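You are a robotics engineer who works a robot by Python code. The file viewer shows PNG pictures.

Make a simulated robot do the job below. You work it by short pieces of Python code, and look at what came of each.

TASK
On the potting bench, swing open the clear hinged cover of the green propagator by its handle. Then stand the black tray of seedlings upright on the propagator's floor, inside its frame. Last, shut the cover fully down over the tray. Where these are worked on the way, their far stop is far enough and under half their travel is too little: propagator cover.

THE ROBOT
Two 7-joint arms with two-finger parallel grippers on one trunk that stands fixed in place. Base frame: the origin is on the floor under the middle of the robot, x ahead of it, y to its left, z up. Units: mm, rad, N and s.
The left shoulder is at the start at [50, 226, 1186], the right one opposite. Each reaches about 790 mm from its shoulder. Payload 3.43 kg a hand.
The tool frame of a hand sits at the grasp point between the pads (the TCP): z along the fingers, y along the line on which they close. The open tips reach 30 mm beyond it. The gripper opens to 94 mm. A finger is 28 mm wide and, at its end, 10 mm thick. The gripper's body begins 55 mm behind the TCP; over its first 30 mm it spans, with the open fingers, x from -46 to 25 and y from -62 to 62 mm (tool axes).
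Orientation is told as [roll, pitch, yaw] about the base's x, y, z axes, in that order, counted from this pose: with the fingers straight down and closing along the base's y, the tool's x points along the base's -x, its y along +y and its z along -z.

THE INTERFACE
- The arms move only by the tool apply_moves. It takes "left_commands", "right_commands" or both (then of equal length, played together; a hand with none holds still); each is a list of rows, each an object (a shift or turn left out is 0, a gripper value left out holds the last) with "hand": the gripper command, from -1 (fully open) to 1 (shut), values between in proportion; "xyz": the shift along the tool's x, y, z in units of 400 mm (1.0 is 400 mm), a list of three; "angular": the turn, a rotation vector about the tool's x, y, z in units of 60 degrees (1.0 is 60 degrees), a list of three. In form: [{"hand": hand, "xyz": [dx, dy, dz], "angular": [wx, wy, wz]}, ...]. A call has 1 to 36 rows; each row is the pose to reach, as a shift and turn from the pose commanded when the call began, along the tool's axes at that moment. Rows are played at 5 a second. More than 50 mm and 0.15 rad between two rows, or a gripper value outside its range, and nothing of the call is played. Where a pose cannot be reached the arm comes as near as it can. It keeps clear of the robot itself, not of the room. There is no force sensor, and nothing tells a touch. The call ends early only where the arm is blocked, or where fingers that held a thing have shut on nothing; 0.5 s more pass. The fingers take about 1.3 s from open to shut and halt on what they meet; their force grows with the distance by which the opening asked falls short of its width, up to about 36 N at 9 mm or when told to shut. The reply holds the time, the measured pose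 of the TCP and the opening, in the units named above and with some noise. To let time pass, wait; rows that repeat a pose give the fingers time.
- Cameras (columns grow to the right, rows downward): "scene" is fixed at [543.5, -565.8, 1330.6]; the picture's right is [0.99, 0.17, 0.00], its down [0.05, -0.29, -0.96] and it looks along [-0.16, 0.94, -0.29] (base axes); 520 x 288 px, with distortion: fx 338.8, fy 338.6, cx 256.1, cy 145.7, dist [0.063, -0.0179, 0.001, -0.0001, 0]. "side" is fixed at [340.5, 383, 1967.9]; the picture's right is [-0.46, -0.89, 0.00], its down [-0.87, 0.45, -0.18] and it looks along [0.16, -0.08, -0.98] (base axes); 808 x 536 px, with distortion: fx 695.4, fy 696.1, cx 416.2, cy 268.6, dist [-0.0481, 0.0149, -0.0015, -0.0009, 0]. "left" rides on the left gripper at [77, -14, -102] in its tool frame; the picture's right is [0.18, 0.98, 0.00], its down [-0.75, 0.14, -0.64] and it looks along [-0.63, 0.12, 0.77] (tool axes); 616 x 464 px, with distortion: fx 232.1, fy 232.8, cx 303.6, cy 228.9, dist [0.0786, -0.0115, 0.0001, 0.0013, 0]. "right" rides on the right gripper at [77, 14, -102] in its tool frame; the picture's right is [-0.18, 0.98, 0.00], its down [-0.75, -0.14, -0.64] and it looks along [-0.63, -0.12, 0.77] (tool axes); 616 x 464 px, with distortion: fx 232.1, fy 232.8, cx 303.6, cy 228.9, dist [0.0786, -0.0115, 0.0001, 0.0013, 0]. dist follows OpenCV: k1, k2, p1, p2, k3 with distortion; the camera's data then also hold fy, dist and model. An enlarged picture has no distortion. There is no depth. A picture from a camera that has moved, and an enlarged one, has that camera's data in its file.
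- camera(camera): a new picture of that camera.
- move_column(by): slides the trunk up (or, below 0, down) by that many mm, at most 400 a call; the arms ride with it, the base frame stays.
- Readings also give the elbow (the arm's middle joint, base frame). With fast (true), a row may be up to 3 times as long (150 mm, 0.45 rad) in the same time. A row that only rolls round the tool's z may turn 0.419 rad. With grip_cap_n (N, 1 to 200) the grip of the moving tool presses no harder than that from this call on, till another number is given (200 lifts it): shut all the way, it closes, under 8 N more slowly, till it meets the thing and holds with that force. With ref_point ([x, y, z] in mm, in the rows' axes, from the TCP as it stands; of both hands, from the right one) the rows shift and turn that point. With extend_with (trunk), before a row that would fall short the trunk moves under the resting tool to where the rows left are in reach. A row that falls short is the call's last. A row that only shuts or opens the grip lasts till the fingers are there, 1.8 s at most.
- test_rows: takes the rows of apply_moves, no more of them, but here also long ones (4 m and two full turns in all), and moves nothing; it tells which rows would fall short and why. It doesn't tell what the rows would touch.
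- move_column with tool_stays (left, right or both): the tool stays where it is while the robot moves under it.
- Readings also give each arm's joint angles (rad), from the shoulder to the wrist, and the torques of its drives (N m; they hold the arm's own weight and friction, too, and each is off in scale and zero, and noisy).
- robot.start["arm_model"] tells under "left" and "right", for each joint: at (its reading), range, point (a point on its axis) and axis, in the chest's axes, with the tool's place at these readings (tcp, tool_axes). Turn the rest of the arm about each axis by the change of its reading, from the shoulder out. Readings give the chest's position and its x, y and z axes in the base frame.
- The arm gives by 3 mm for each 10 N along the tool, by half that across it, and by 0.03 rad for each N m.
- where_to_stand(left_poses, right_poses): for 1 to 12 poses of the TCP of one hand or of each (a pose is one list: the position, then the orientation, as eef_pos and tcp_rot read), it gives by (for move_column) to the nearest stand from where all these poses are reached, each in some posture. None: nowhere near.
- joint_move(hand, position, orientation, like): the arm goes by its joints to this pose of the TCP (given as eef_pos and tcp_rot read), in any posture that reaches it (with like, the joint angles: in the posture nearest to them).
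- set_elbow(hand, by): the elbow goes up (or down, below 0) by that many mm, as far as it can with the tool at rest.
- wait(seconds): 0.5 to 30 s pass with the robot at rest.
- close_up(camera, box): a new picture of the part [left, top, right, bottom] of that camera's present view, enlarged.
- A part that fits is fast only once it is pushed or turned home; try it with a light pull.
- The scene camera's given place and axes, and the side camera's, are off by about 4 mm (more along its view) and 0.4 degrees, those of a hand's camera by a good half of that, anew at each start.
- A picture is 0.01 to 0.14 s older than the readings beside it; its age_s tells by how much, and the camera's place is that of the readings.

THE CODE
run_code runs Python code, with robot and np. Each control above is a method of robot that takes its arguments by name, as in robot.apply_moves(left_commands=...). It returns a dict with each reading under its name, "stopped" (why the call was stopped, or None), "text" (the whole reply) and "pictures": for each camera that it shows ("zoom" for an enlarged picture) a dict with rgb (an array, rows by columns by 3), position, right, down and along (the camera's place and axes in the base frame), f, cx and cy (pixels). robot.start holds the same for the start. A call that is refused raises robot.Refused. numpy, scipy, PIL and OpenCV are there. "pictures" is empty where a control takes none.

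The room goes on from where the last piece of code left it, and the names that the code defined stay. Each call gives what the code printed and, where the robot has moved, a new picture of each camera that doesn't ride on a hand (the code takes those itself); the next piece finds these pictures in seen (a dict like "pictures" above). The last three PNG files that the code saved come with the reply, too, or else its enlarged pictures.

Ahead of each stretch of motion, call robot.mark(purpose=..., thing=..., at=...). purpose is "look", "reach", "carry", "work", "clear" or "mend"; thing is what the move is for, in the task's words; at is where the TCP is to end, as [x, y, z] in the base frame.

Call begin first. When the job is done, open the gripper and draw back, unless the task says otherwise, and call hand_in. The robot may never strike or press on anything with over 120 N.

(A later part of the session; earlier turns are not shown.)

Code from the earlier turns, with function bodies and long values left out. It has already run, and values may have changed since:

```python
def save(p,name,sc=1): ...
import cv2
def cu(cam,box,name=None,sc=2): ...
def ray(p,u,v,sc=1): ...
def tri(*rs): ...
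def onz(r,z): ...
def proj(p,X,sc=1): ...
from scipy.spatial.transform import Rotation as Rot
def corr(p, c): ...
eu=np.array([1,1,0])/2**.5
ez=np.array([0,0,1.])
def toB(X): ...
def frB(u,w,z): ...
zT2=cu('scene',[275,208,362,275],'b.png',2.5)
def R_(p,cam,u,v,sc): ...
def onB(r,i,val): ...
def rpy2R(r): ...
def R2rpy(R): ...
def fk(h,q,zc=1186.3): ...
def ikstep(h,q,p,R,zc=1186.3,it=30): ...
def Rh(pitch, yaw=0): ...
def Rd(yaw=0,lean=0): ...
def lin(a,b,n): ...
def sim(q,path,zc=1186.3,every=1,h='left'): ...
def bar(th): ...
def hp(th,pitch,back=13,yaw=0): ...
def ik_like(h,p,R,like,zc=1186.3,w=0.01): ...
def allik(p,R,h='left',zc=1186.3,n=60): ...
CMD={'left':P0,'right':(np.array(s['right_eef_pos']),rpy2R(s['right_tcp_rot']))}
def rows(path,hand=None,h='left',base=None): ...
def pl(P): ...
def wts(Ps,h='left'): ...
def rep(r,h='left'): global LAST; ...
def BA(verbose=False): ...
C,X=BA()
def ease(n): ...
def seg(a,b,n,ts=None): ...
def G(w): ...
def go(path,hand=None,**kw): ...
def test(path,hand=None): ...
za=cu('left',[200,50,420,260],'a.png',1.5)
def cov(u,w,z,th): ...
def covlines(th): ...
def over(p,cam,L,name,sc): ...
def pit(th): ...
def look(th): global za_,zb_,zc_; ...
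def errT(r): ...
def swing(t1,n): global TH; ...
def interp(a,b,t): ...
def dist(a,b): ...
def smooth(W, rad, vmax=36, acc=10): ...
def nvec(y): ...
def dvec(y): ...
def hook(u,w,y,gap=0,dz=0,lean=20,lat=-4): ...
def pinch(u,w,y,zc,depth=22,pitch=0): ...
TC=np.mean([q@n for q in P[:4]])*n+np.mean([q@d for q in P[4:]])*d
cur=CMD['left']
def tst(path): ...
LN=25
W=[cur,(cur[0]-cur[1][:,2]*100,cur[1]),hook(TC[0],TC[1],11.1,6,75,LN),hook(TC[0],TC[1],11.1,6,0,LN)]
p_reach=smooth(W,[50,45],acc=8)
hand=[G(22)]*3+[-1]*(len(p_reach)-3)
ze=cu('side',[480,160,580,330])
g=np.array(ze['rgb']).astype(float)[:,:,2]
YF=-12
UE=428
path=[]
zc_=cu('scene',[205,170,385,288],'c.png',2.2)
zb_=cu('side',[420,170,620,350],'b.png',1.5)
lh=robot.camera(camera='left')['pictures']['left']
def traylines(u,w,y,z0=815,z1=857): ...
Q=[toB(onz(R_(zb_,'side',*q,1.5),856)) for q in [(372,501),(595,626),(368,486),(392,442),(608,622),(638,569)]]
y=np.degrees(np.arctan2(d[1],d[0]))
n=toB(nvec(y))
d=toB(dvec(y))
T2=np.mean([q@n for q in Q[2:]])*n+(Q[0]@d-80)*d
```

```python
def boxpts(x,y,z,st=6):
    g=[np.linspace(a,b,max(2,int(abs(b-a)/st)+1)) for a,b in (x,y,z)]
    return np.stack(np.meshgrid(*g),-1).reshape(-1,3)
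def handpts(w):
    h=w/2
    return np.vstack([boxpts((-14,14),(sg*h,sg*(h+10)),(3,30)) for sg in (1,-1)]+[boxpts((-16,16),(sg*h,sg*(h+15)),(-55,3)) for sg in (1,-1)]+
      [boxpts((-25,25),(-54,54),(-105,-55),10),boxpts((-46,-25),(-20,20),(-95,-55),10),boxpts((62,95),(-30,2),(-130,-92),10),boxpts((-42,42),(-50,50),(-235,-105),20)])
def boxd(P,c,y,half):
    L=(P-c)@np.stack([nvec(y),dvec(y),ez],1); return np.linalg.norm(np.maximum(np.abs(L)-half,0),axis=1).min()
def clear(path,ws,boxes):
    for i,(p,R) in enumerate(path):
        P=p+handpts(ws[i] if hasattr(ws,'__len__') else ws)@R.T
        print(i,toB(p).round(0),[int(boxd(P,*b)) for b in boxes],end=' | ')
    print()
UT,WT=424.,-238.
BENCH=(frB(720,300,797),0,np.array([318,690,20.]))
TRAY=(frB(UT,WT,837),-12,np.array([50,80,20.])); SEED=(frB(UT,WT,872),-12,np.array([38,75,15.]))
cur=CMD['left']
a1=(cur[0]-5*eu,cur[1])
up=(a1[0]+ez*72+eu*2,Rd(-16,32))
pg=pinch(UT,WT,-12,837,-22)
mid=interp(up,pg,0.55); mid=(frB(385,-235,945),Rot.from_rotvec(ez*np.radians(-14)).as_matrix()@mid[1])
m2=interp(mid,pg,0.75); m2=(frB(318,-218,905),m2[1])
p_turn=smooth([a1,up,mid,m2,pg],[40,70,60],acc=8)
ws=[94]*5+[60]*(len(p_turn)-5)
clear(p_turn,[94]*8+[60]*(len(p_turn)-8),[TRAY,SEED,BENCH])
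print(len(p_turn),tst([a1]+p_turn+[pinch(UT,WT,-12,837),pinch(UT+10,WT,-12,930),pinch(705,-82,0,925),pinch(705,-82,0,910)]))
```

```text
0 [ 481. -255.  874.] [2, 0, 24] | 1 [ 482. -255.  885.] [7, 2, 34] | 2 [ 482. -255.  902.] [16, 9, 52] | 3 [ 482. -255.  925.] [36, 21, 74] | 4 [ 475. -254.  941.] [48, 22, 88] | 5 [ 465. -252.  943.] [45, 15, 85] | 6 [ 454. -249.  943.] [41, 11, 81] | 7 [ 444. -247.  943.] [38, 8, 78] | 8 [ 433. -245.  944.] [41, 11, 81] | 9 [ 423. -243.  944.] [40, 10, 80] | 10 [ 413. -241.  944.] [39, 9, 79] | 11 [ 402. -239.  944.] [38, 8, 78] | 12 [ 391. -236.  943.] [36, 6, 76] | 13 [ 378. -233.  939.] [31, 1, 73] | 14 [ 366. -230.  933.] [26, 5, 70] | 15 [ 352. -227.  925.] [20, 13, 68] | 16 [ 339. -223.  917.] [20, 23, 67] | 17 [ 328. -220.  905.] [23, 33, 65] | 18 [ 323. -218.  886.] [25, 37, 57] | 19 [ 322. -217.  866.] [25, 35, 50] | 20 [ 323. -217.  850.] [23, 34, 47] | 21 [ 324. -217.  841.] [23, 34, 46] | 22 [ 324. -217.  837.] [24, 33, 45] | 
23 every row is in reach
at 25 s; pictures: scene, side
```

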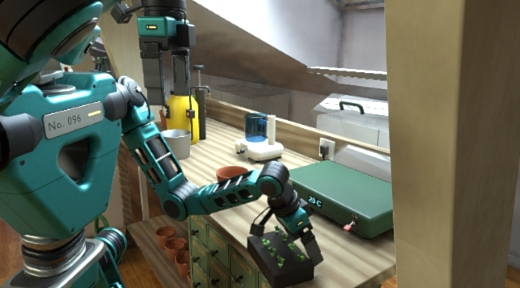

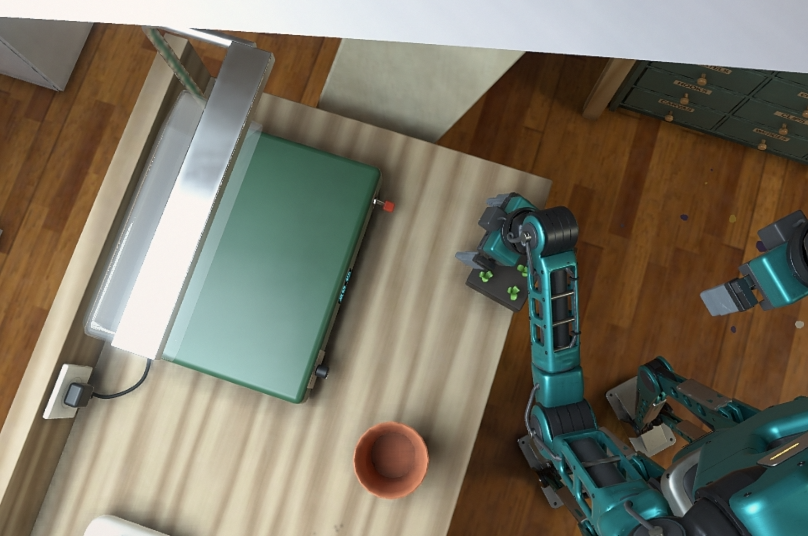

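```python
mid=(frB(385,-235,957),mid[1]); m2=(frB(318,-218,917),m2[1])
p_turn=smooth([a1,up,mid,m2,pg],[40,70,60],acc=8)
t_=tst([a1]+p_turn+[pinch(UT,WT,-12,837),pinch(UT+10,WT,-12,930),pinch(705,-82,0,925),pinch(705,-82,0,910)]); print(t_)
if t_.startswith('every'):
    go([interp(cur,a1,0.5),a1],-1)
    robot.mark(purpose='reach',thing='black tray of seedlings',at=pinch(UT,WT,-12,837)[0].tolist())
    go(p_turn,[-1]*3+[G(62)]*(len(p_turn)-3))
    zc_=cu('scene',[175,190,355,288],'c.png',2.2)
    zb_=cu('side',[440,190,620,340],'b.png',1.5)
    lh=robot.camera(camera='left')['pictures']['left']; save(lh,'a.png',2)
```

```text
every row is in reach
t 26.0 stopped None B [ 482.25 -254.84  871.8 ] errTool [-1.54  0.84 -1.08] rot [ 0.24 -0.27  0.15] w 94.3
  q [0.456, -0.03, -0.321, 1.623, -0.229, -1.775, 0.813] tau [10.21, -2.43, 0.36, 5.06, 0.02, 0.03, 0.01] elbB [288.   8. 923.] chest [0.2, -0.4, 1185.5]
t 31.1 stopped None B [ 324.63 -216.45  837.6 ] errTool [0.42 0.6  0.32] rot [-0.13 -0.07  0.17] w 62.2
  q [0.169, 0.106, -1.204, 1.503, -1.358, -1.752, 0.105] tau [6.12, -3.93, 1.8, 5.11, -0.94, 0.01, 0.0] elbB [243.  94. 887.] chest [0.3, -0.4, 1185.4]
c.png (289, 520, 3) 984.3 234.3 -124.1
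b.png (539, 808, 3) 2487.3 -5.1 281.7
at 31 s; pictures: scene, side, c.png, b.png, a.png
```

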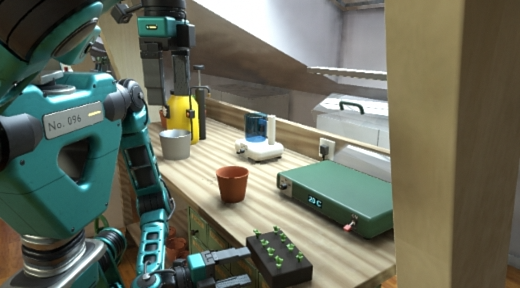

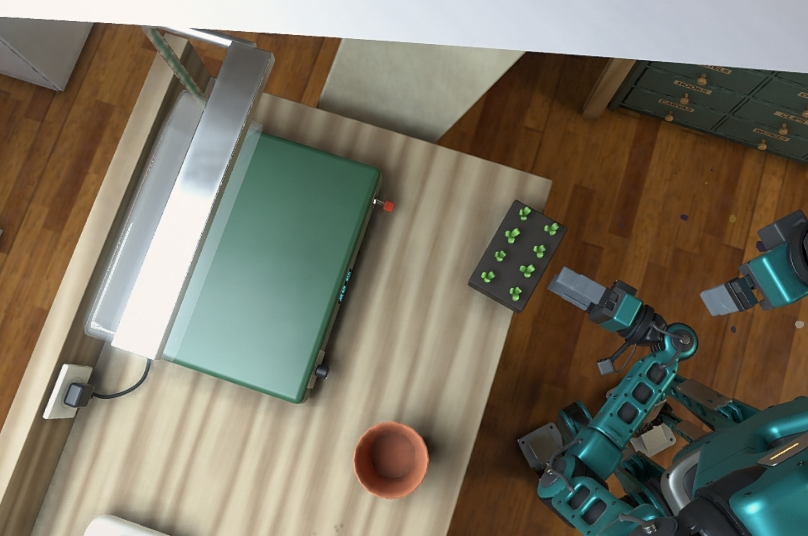

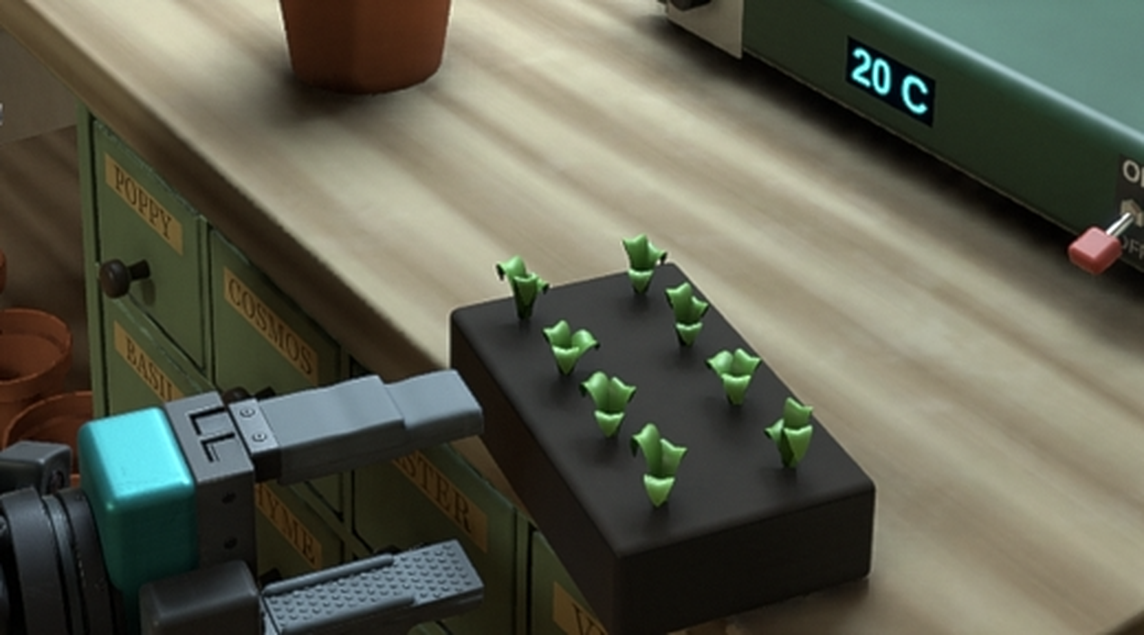

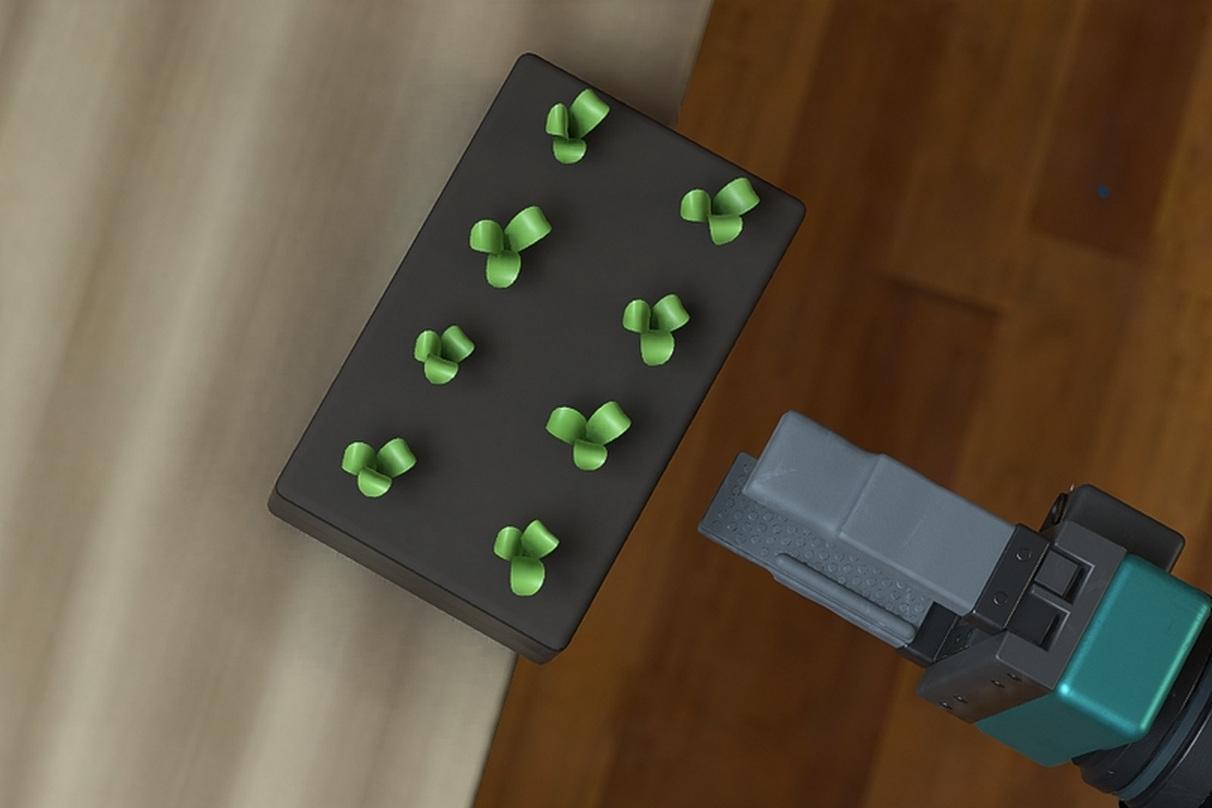

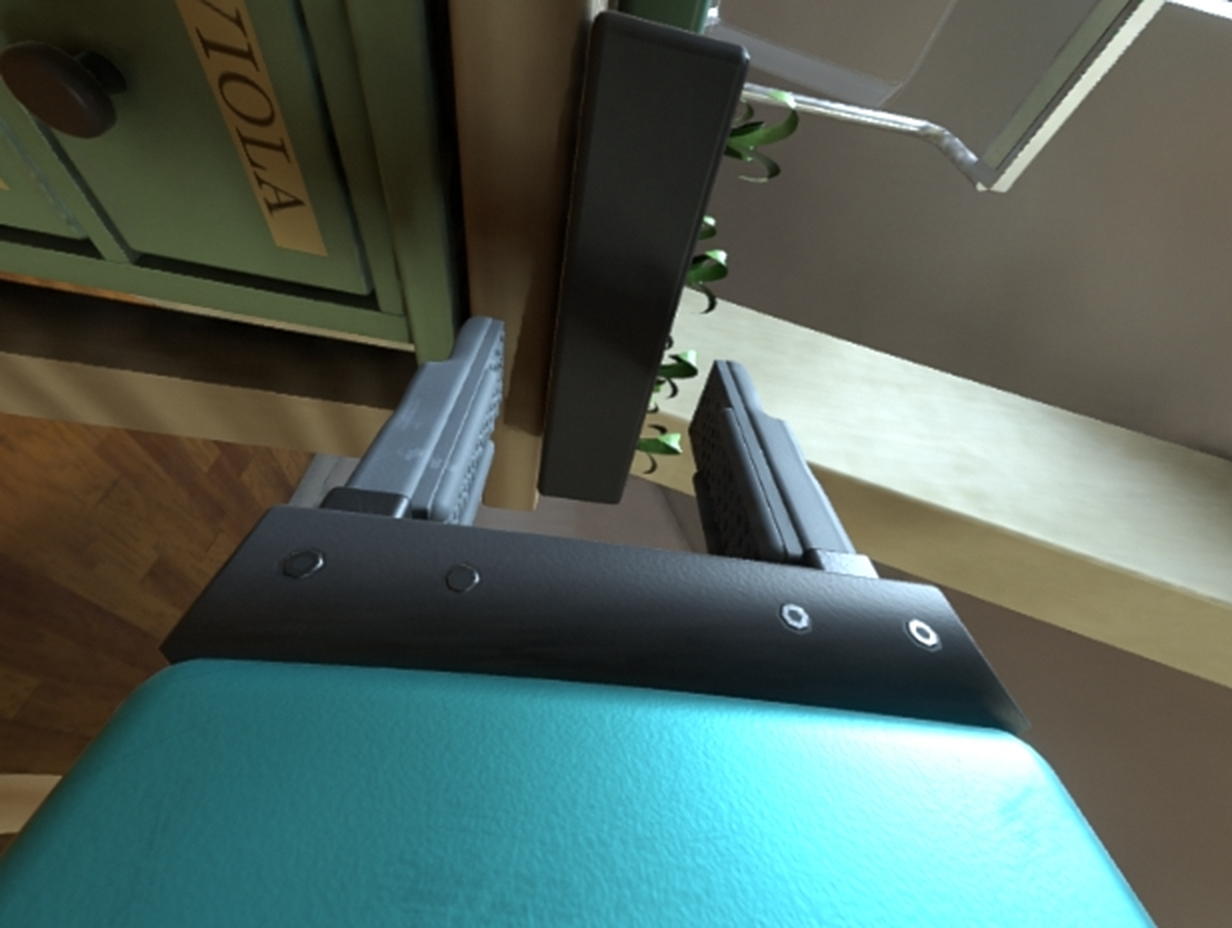

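```python
def trayfit(p,sc,rear,front,left,right,z):
    f=lambda L:[toB(onz(R_(p,'side',*q,sc),z)) for q in L]
    a,b,c,e=f(rear),f(front),f(left),f(right)
    d=(a[1]-a[0])+(b[1]-b[0]); y=np.degrees(np.arctan2(-d[0],d[1])); n=toB(nvec(y)); d=toB(dvec(y))
    an,bn,cd,ed=[np.mean([q@v for q in L]) for L,v in ((a,n),(b,n),(c,d),(e,d))]
    print('size',an-bn,cd-ed); return (an+bn)/2*n+(cd+ed)/2*d,y
T3,y3=trayfit(zb_,1.5,[(515,65),(277,485)],[(803,218),(572,638)],[(285,500),(550,649)],[(538,55),(798,199)],855); print(T3,y3)
def onplane(r,n,c): o,d=r; return toB(o+d*((c-o@n)/(d@n)))
cn=frB(T3[0],T3[1],0)@nvec(y3)-50
for q in [(589,50),(560,290),(539,480),(741,90),(682,295),(622,495)]: print(onplane(R_(lh,'left',*q,2),nvec(y3),cn+1.5))
pm=np.array(LAST['left_eef_pos']); Rm=rpy2R(LAST['left_tcp_rot'])
print('tips side',[proj(corr(zb_,C['side']),pm+Rm@np.array(t),1.5)[0] for t in [(-14,40,29.5),(14,40,29.5),(-14,-31,30),(14,-31,30)]],'(790,409),(742,494),(741,451),(697,528)')
print('tips scene',[proj(corr(zc_,C['scene']),pm+Rm@np.array(t),2.2)[0] for t in [(-14,41,30),(-14,31,30),(-14,-31,30),(14,-31,30)]],'(482,408),(485,432),(485,587),(456,540)')
over(zc_,'scene',traylines(T3[0],T3[1],y3,817,857),'c.png',2.5)
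```

```text
size 99.39524073380352 160.0626861849516
[ 424.58 -237.67    0.  ] -12.06239907410546
[ 392.69 -154.85  820.02]
[ 380.66 -211.14  819.43]
[ 362.72 -295.07  819.98]
[ 392.59 -155.29  858.94]
[ 381.83 -205.68  859.3 ]
[ 362.19 -297.56  858.47]
tips side [array([792.76, 411.59]), array([748.83, 492.29]), array([743.46, 451.94]), array([701.96, 527.99])] (790,409),(742,494),(741,451),(697,528)
tips scene [array([484.93, 407.11]), array([484.93, 431.61]), array([484.93, 579.37]), array([456.87, 532.45])] (482,408),(485,432),(485,587),(456,540)
at 31 s; pictures: c.png
```

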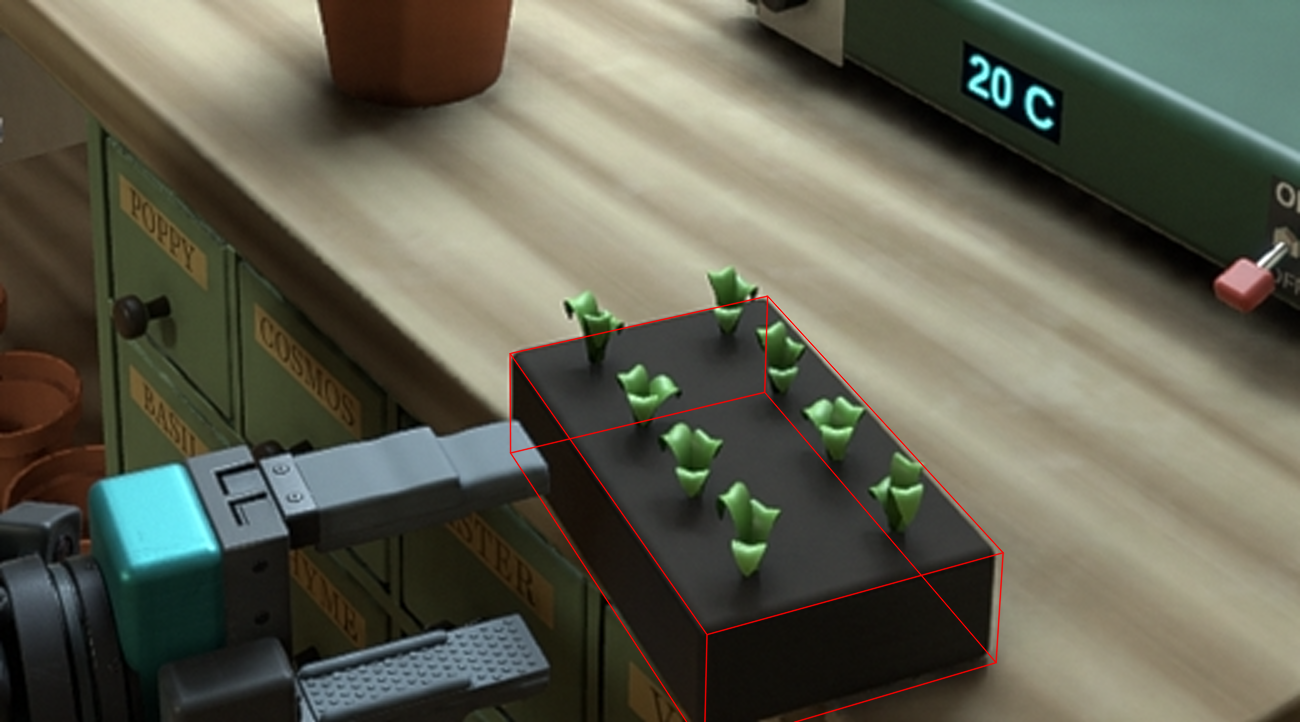

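```python
DEP=21; ZG=838.3
gp=pinch(T3[0],T3[1],y3,ZG,DEP)
go(seg(CMD['left'],gp,6)+[gp],[G(62)]*4+[G(56)]*2+[1.0],grip_cap_n=200)
zc_=cu('scene',[175,190,355,288],'c.png',2.2)
lh=robot.camera(camera='left')['pictures']['left']; save(lh,'a.png',1.6); lh_g=lh
```

```text
t 33.3 stopped None B [ 365.93 -225.21  839.1 ] errTool [-0.07  0.8  -0.97] rot [-0.41 -0.18  0.11] w 39.6
  q [0.216, 0.15, -1.145, 1.497, -1.304, -1.679, 0.113] tau [5.66, -2.75, 1.56, 4.55, -0.5, -0.11, -0.17] elbB [266.  90. 894.] chest [0.2, -0.4, 1185.4]
c.png (289, 520, 3) 984.3 234.3 -124.1
at 33 s; pictures: scene, side, c.png, a.png
```

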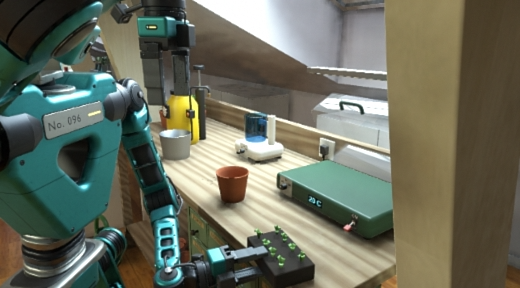

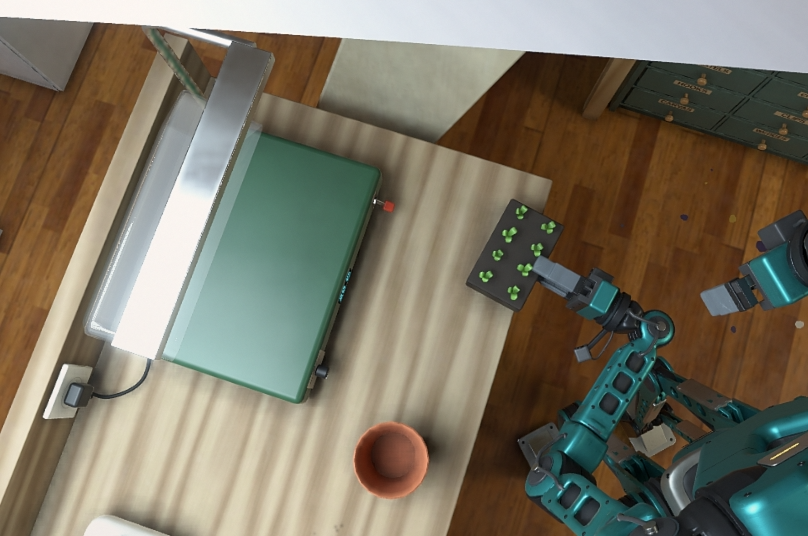

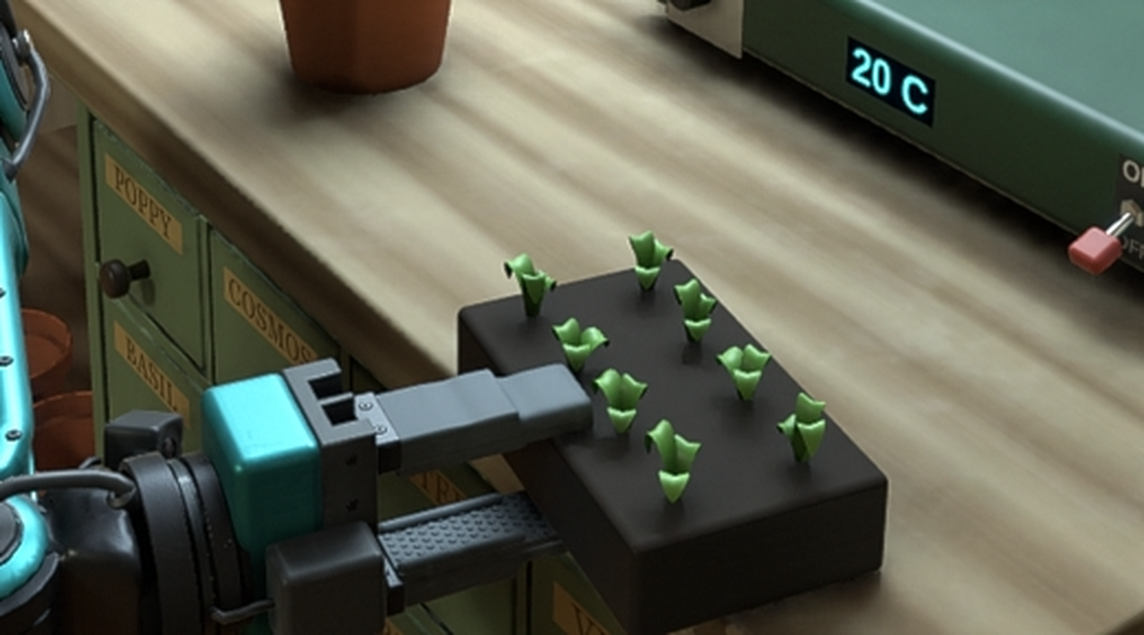

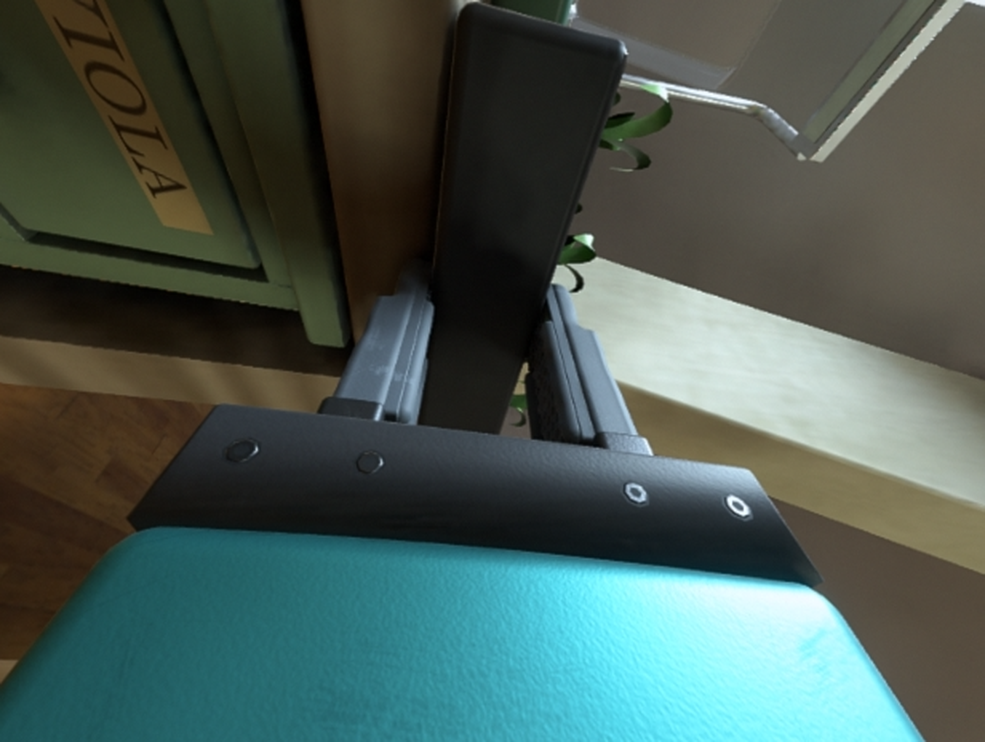

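```python
def autotray(box,guess,z,name=None):
    p=cu('side',box); pc=corr(p,C['side']); im=np.array(p['rgb']).astype(np.float32); g=cv2.GaussianBlur(im,(0,0),1.0)
    from scipy.ndimage import map_coordinates as mc
    u,w,y=guess; out={}
    for nm,(ax,sg) in {'rear':(0,1),'front':(0,-1),'right':(1,-1)}.items():
        L=[]
        for t in (np.r_[np.linspace(-72,-32,8),np.linspace(32,72,8)] if ax==0 else np.linspace(-42,42,14)):
            offs=np.arange(-9,9,0.2)
            Pp=np.array([frB(u,w,z)+(nvec(y)*sg*(50+o)+dvec(y)*t if ax==0 else dvec(y)*sg*(80+o)+nvec(y)*t) for o in offs]); uv=proj(pc,Pp)
            val=np.stack([mc(g[:,:,c],[uv[:,1],uv[:,0]],order=1) for c in range(3)],1)
            L.append((t,offs[np.argmax(np.linalg.norm(val[4:]-val[:-4],axis=1))+2]))
        out[nm]=np.array(L)
    from scipy.stats import theilslopes
    f={k:theilslopes(v[:,1],v[:,0],method='joint')[:2] for k,v in out.items()}
    dn=(f['rear'][1]-f['front'][1])/2; dd=-f['right'][1]; dy=-np.degrees((f['rear'][0]-f['front'][0])/2)
    c=toB(frB(u,w,0)+nvec(y)*dn+dvec(y)*dd); print('width',100+f['rear'][1]+f['front'][1],'centre',c,'yaw',y+dy)
    if name: over(p,'side',traylines(c[0],c[1],y+dy,z-37,z)[1:2],name,1.5)
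    return c[0],c[1],y+dy
T4=autotray([440,190,620,340],(T3[0]+4,T3[1],y3),856,'b.png')
pm=np.array(LAST['left_eef_pos']); Rm=rpy2R(LAST['left_tcp_rot']); print('tray in tool',Rm.T@(frB(T4[0],T4[1],839)-pm))
```

```text
None (539, 808, 3) 2487.3 -5.1 281.7
width 100.24745646978484 centre [ 429.44 -237.91    0.  ] yaw -11.183474187370338
tray in tool [ 1.06 -0.57 64.76]
at 33 s; pictures: b.png
```

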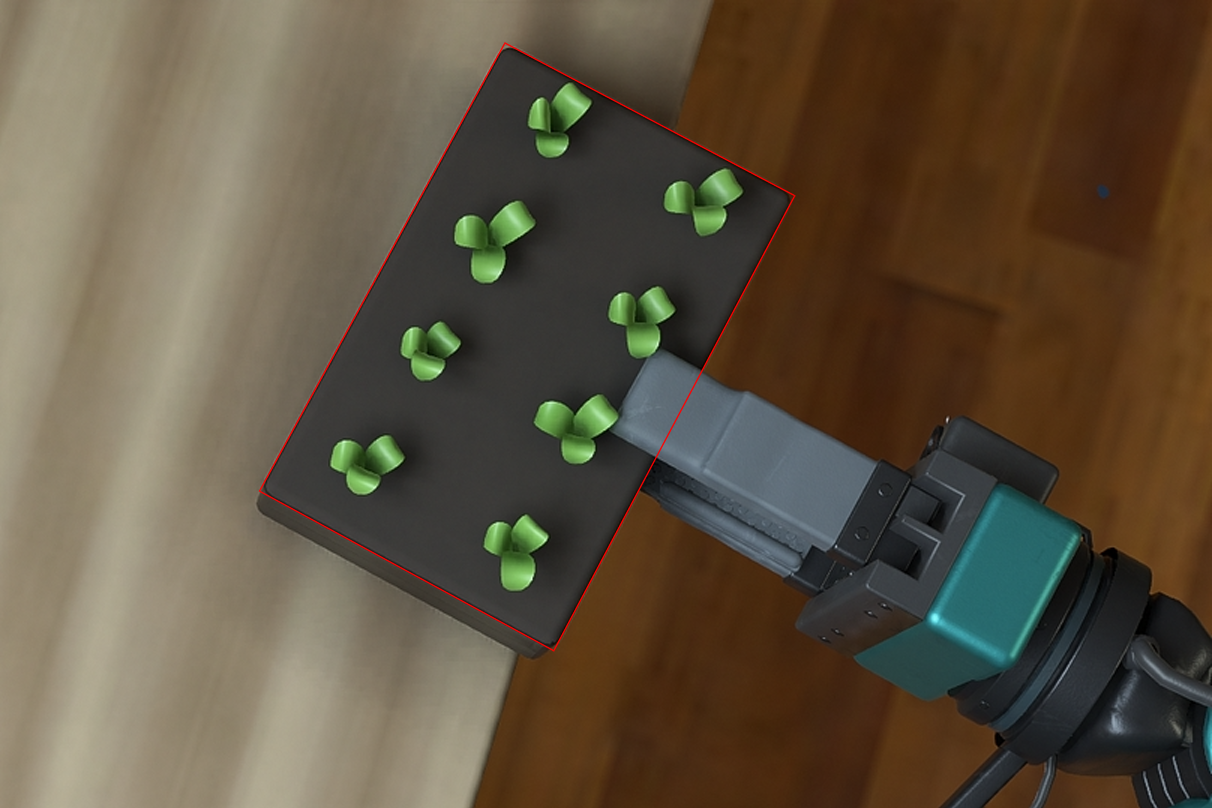

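```python
robot.mark(purpose='carry',thing='black tray of seedlings',at=frB(644,-82,911).tolist())
cur=CMD['left']
path=smooth([cur,(cur[0]+ez*19,cur[1]),(cur[0]+ez*25+eu*12,cur[1])],[4],vmax=9,acc=3.5); print(len(path))
go(path,1.0)
zc_=cu('scene',[175,175,375,288],'c.png',2.2)
lh=robot.camera(camera='left')['pictures']['left']; save(lh,'a.png',1.6)
```

```text
6
t 34.8 stopped None B [ 379.29 -227.69  862.5 ] errTool [-2.21 -0.8   0.89] rot [ 0.05  0.11 -0.  ] w 39.6
  q [0.234, 0.18, -1.115, 1.587, -1.279, -1.667, 0.042] tau [8.68, -2.18, 2.58, 6.15, -1.75, -0.02, -0.01] elbB [274.  93. 895.] chest [0.5, -0.4, 1185.3]
c.png (289, 520, 3) 876.1 211.8 -75.1
at 35 s; pictures: scene, side, c.png, a.png
```

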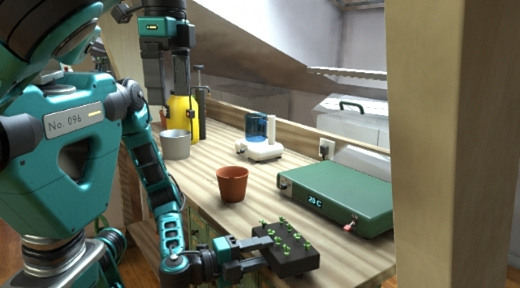

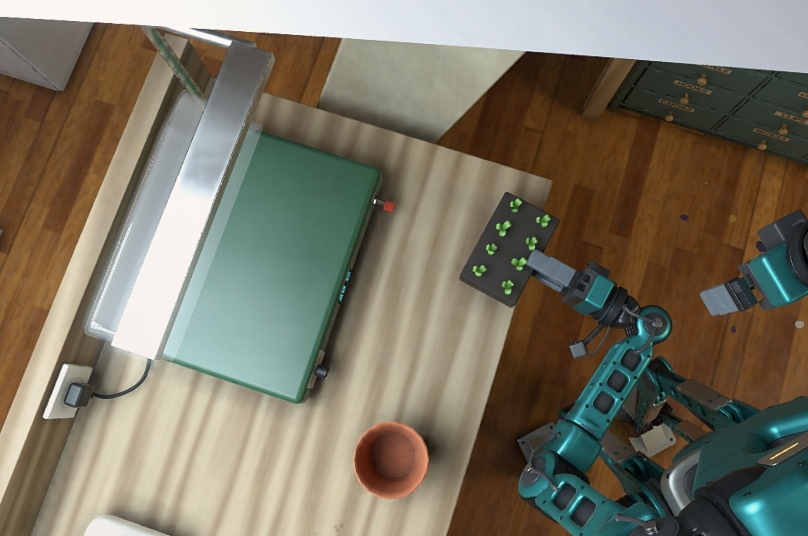

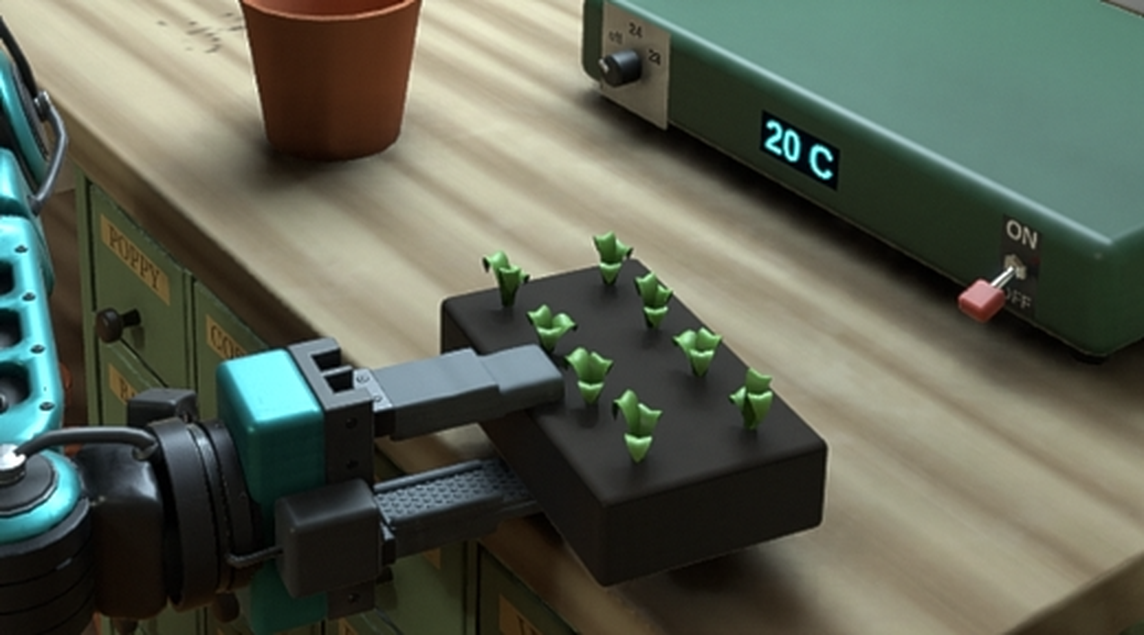

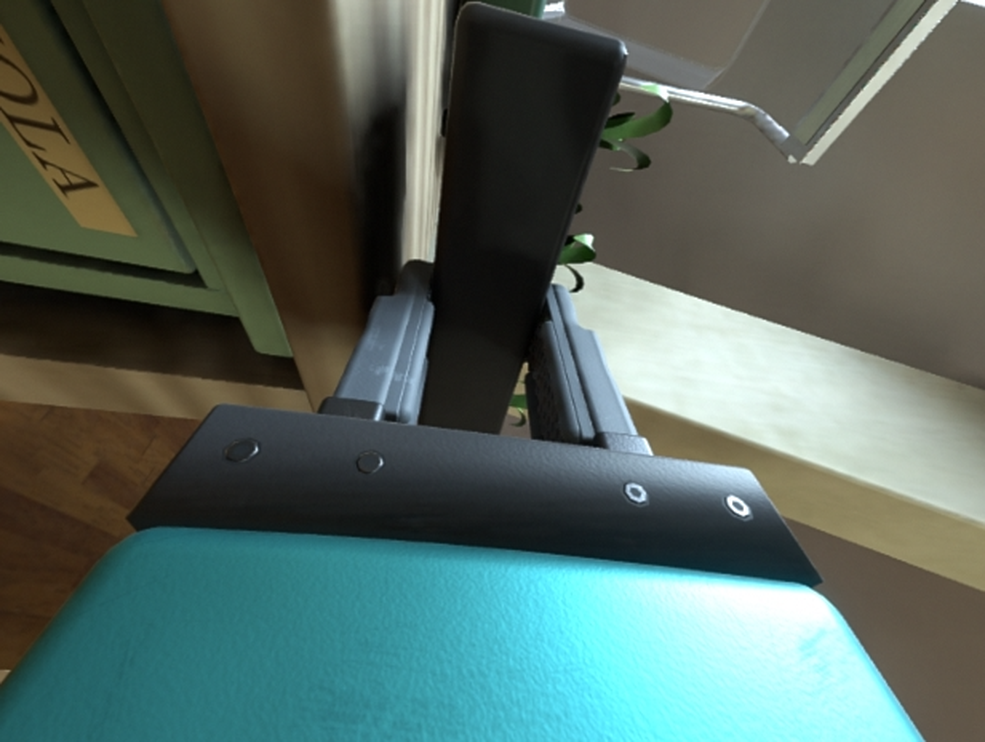

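```python
cur=CMD['left']; Rp=Rot.from_rotvec(ez*np.radians(-0.9)).as_matrix()@Rh(0,0)
above=(frB(644,-82,930),Rp)
w1=interp(cur,above,0.2); w1=(frB(425,-200,932),w1[1])
path=smooth([cur,w1,above],[70],vmax=26,acc=6); print(len(path),tst(path))
q=sim(np.array(LAST['left_joint angles']),path,every=4)
BASE=(frB(803,-101,854),0,np.array([125,200,37.]))
clear(path,40,[BENCH,BASE,(frB(520,131,865),0,np.array([55,55,48.]))])
go(path,1.0)
zc_=cu('scene',[225,140,405,245],'c.png',2.4)
zb_=cu('side',[250,200,480,410],'b.png',1.5)
lh=robot.camera(camera='left')['pictures']['left']; save(lh,'a.png',2)
```

```text
17 every row is in reach
3 [ 407. -210.  900.] [ 0.25  0.26 -1.06  1.75 -1.23 -1.67 -0.07] e0.000 elb [297. 110. 900.] wr [ 221. -174.  900.]
7 [ 490. -165.  931.] [ 0.26  0.46 -0.91  1.89 -1.08 -1.61 -0.1 ] e0.000 elb [340. 151. 920.] wr [ 301. -141.  931.]
11 [ 579. -117.  931.] [ 0.26  0.64 -0.76  1.84 -0.93 -1.49 -0.  ] e0.000 elb [371. 188. 946.] wr [ 389. -105.  931.]
15 [641. -84. 930.] [ 0.28  0.73 -0.68  1.74 -0.84 -1.38  0.07] e0.000 elb [388. 205. 965.] wr [451. -80. 930.]
16 [644. -82. 930.] [ 0.28  0.74 -0.68  1.73 -0.84 -1.38  0.07] e0.000 elb [389. 206. 966.] wr [454. -79. 930.]
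0 [ 381. -224.  866.] [19, 264, 243] | 1 [ 386. -222.  874.] [23, 260, 238] | 2 [ 394. -217.  885.] [33, 251, 230] | 3 [ 407. -210.  900.] [48, 238, 218] | 4 [ 425. -200.  915.] [51, 220, 201] | 5 [ 446. -189.  925.] [54, 200, 183] | 6 [ 467. -177.  930.] [59, 179, 164] | 7 [ 490. -165.  931.] [60, 157, 146] | 8 [ 512. -153.  931.] [60, 135, 129] | 9 [ 534. -141.  931.] [60, 113, 114] | 10 [ 556. -129.  931.] [59, 91, 102] | 11 [ 579. -117.  931.] [59, 69, 90] | 12 [ 601. -105.  930.] [59, 47, 80] | 13 [619. -95. 930.] [59, 29, 72] | 14 [633. -88. 930.] [59, 17, 66] | 15 [641. -84. 930.] [59, 11, 62] | 16 [644. -82. 930.] [59, 9, 60] | 
t 38.7 stopped None B [644.53 -82.1  928.5 ] errTool [-0.09 -1.5   0.53] rot [-0.01 -0.05  0.06] w 39.6
  q [0.288, 0.747, -0.695, 1.73, -0.833, -1.382, 0.086] tau [10.47, 5.53, 5.98, 5.4, -1.81, -0.26, -0.08] elbB [391. 206. 969.] chest [0.5, -0.2, 1185.5]
c.png (289, 520, 3) 937.4 99.2 15.7
b.png (539, 808, 3) 1778.1 535.5 175.3
at 39 s; pictures: scene, side, c.png, b.png, a.png
```

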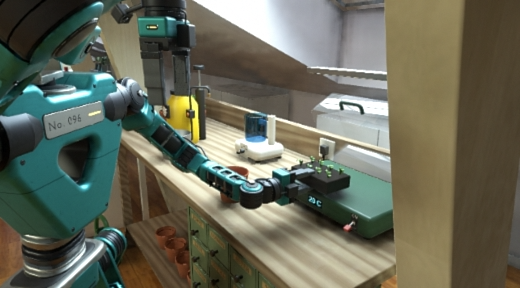

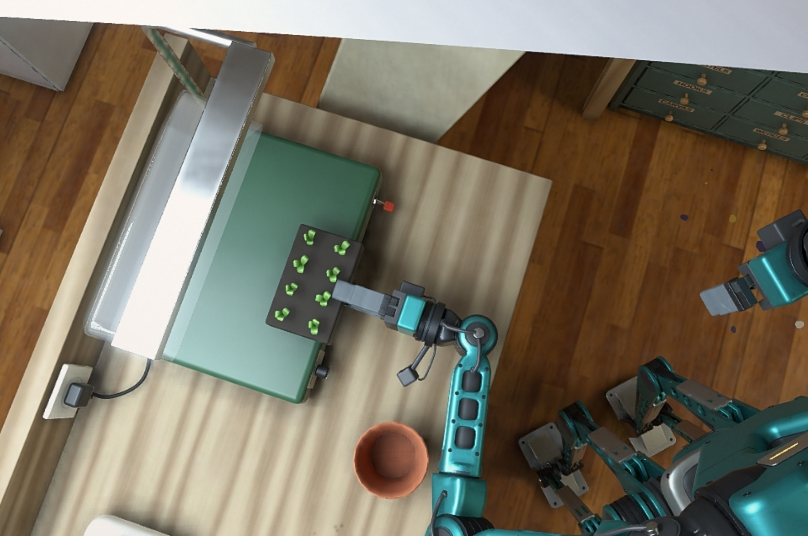

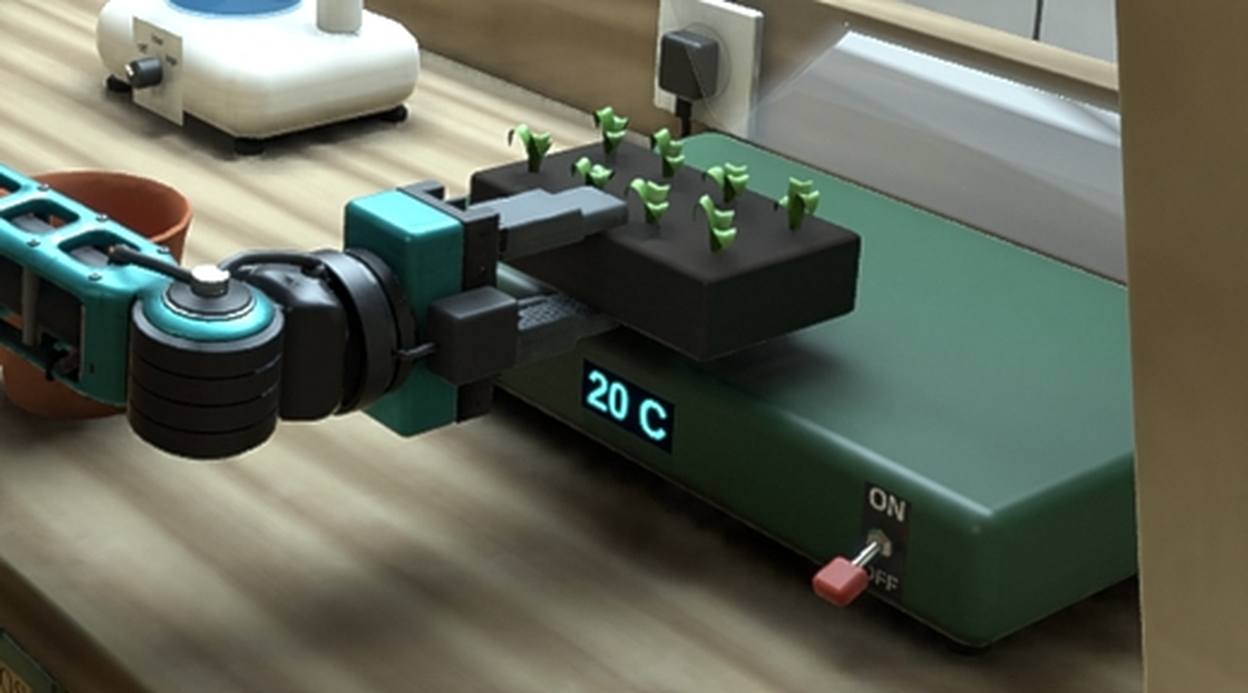

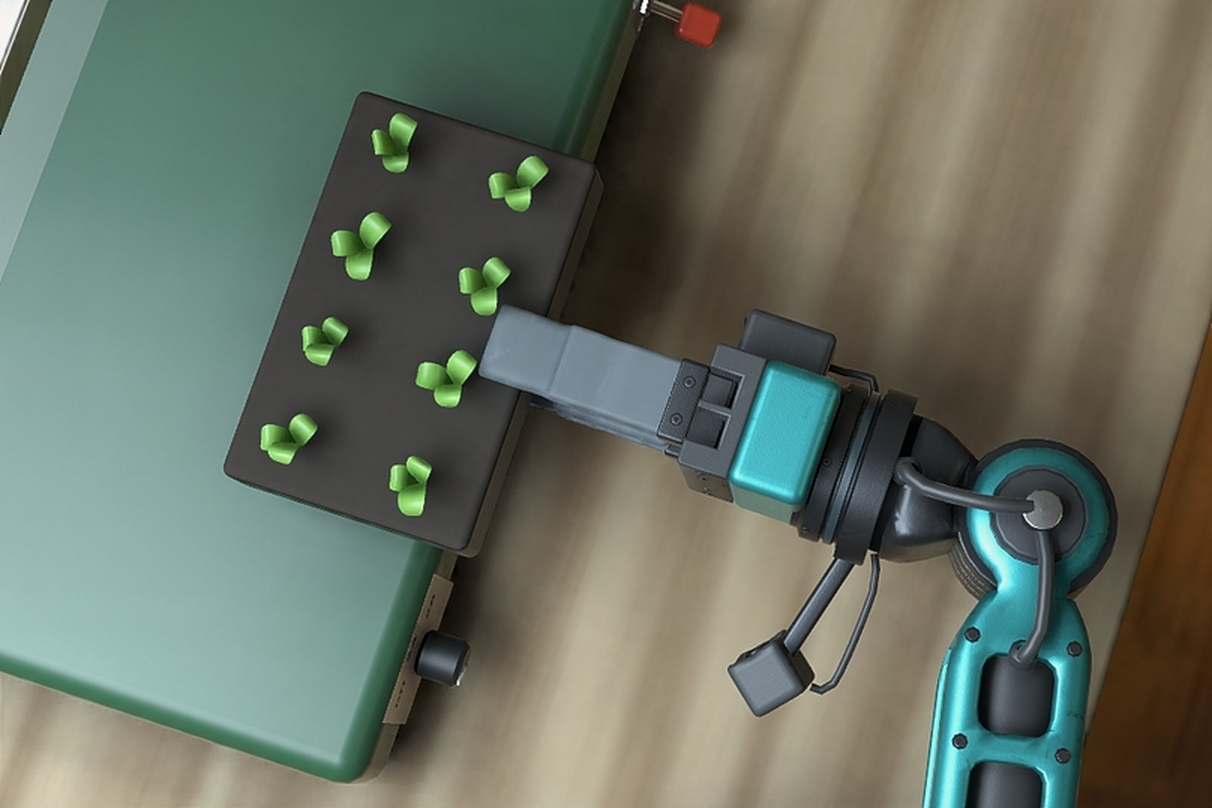

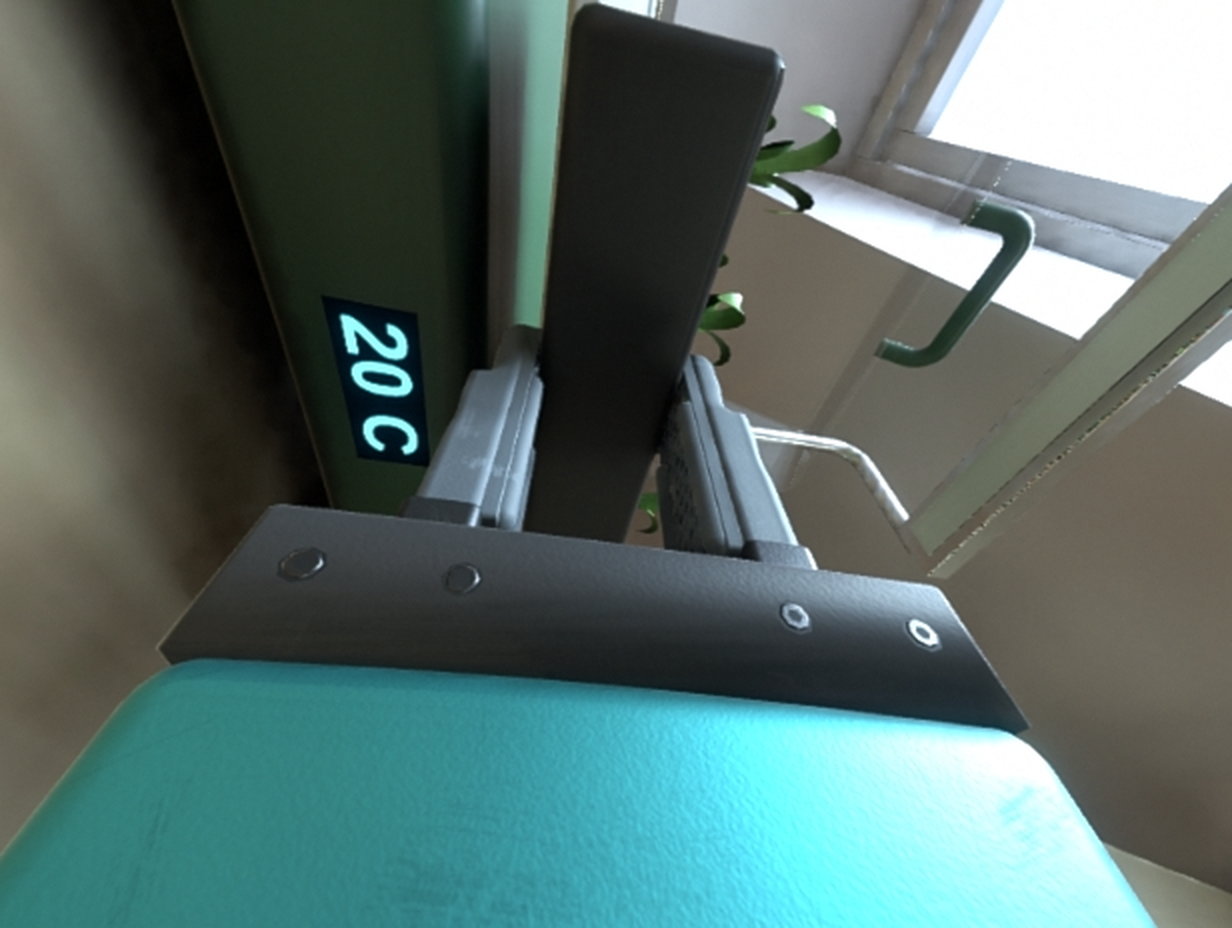

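```python
for n_,a_,b_ in [('dBL',(322,294),(582,402)),('dTL',(417,313),(584,358)),('dTR',(428,466),(675,405)),('dBR',(356,458),(672,453))]:
    print(n_,toB(tri(R_(lh,'left',*a_,2),R_(zc_,'scene',*b_,2.4))[0]),toB(X[n_]))
for n_,q in [('kTR',(434,574)),('kTL',(383,721))]: print(n_,onB(R_(zb_,'side',*q,1.5),2,X[n_][2]),toB(X[n_]))
print('sw',onB(R_(zb_,'side',698,25,1.5),2,X['sw'][2]),toB(X['sw']))
print('tip',onB(R_(zb_,'side',491,335,1.5),2,955))
# floor height from the far edge of the floor, seen nearly edge-on
print(onB(R_(lh,'left',566,5,2),0,920), onB(R_(za,'left',520,5,1.5),0,924),onB(R_(za,'left',447,360,1.5),0,924))
```

```text
dBL [678.01 -71.56 847.11] [681.85 -71.17 845.87]
dTL [677.63 -71.97 871.32] [681.99 -71.26 870.49]
dTR [ 677.41 -131.93  870.9 ] [ 681.02 -130.86  870.67]
dBR [ 677.12 -132.19  846.51] [ 681.17 -130.65  845.9 ]
kTR [677.83   7.78 888.89] [681.37   8.46 888.89]
kTL [678.02  69.09 888.81] [680.95  69.1  888.81]
sw [ 652.95 -251.74  847.92] [ 656.45 -251.53  847.92]
tip [676.98 -84.01 955.  ]
[920.     2.02 888.86] [924.   -71.09 889.93] [ 924.   -229.98  892.35]
at 39 s; pictures: none, as the robot has not moved
```

```python
pl_=(frB(642.5,-82,911),Rp)
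r=go(seg(CMD['left'],pl_,5),1.0)
lh=robot.camera(camera='left')['pictures']['left']; save(lh,'a.png',1.6)
zc_=cu('scene',[265,150,385,225],'c.png',2.4)
```

```text
t 39.9 stopped None B [642.05 -80.89 911.  ] errTool [ 1.1  -0.   -0.46] rot [-0.01 -0.11  0.06] w 39.6
  q [0.272, 0.728, -0.71, 1.688, -0.867, -1.372, 0.129] tau [9.91, 5.42, 5.68, 4.98, -1.82, -0.38, -0.01] elbB [386. 208. 964.] chest [0.5, -0.2, 1185.5]
c.png (289, 520, 3) 1308.0 -3.9 -16.2
at 40 s; pictures: scene, side, a.png, c.png
```

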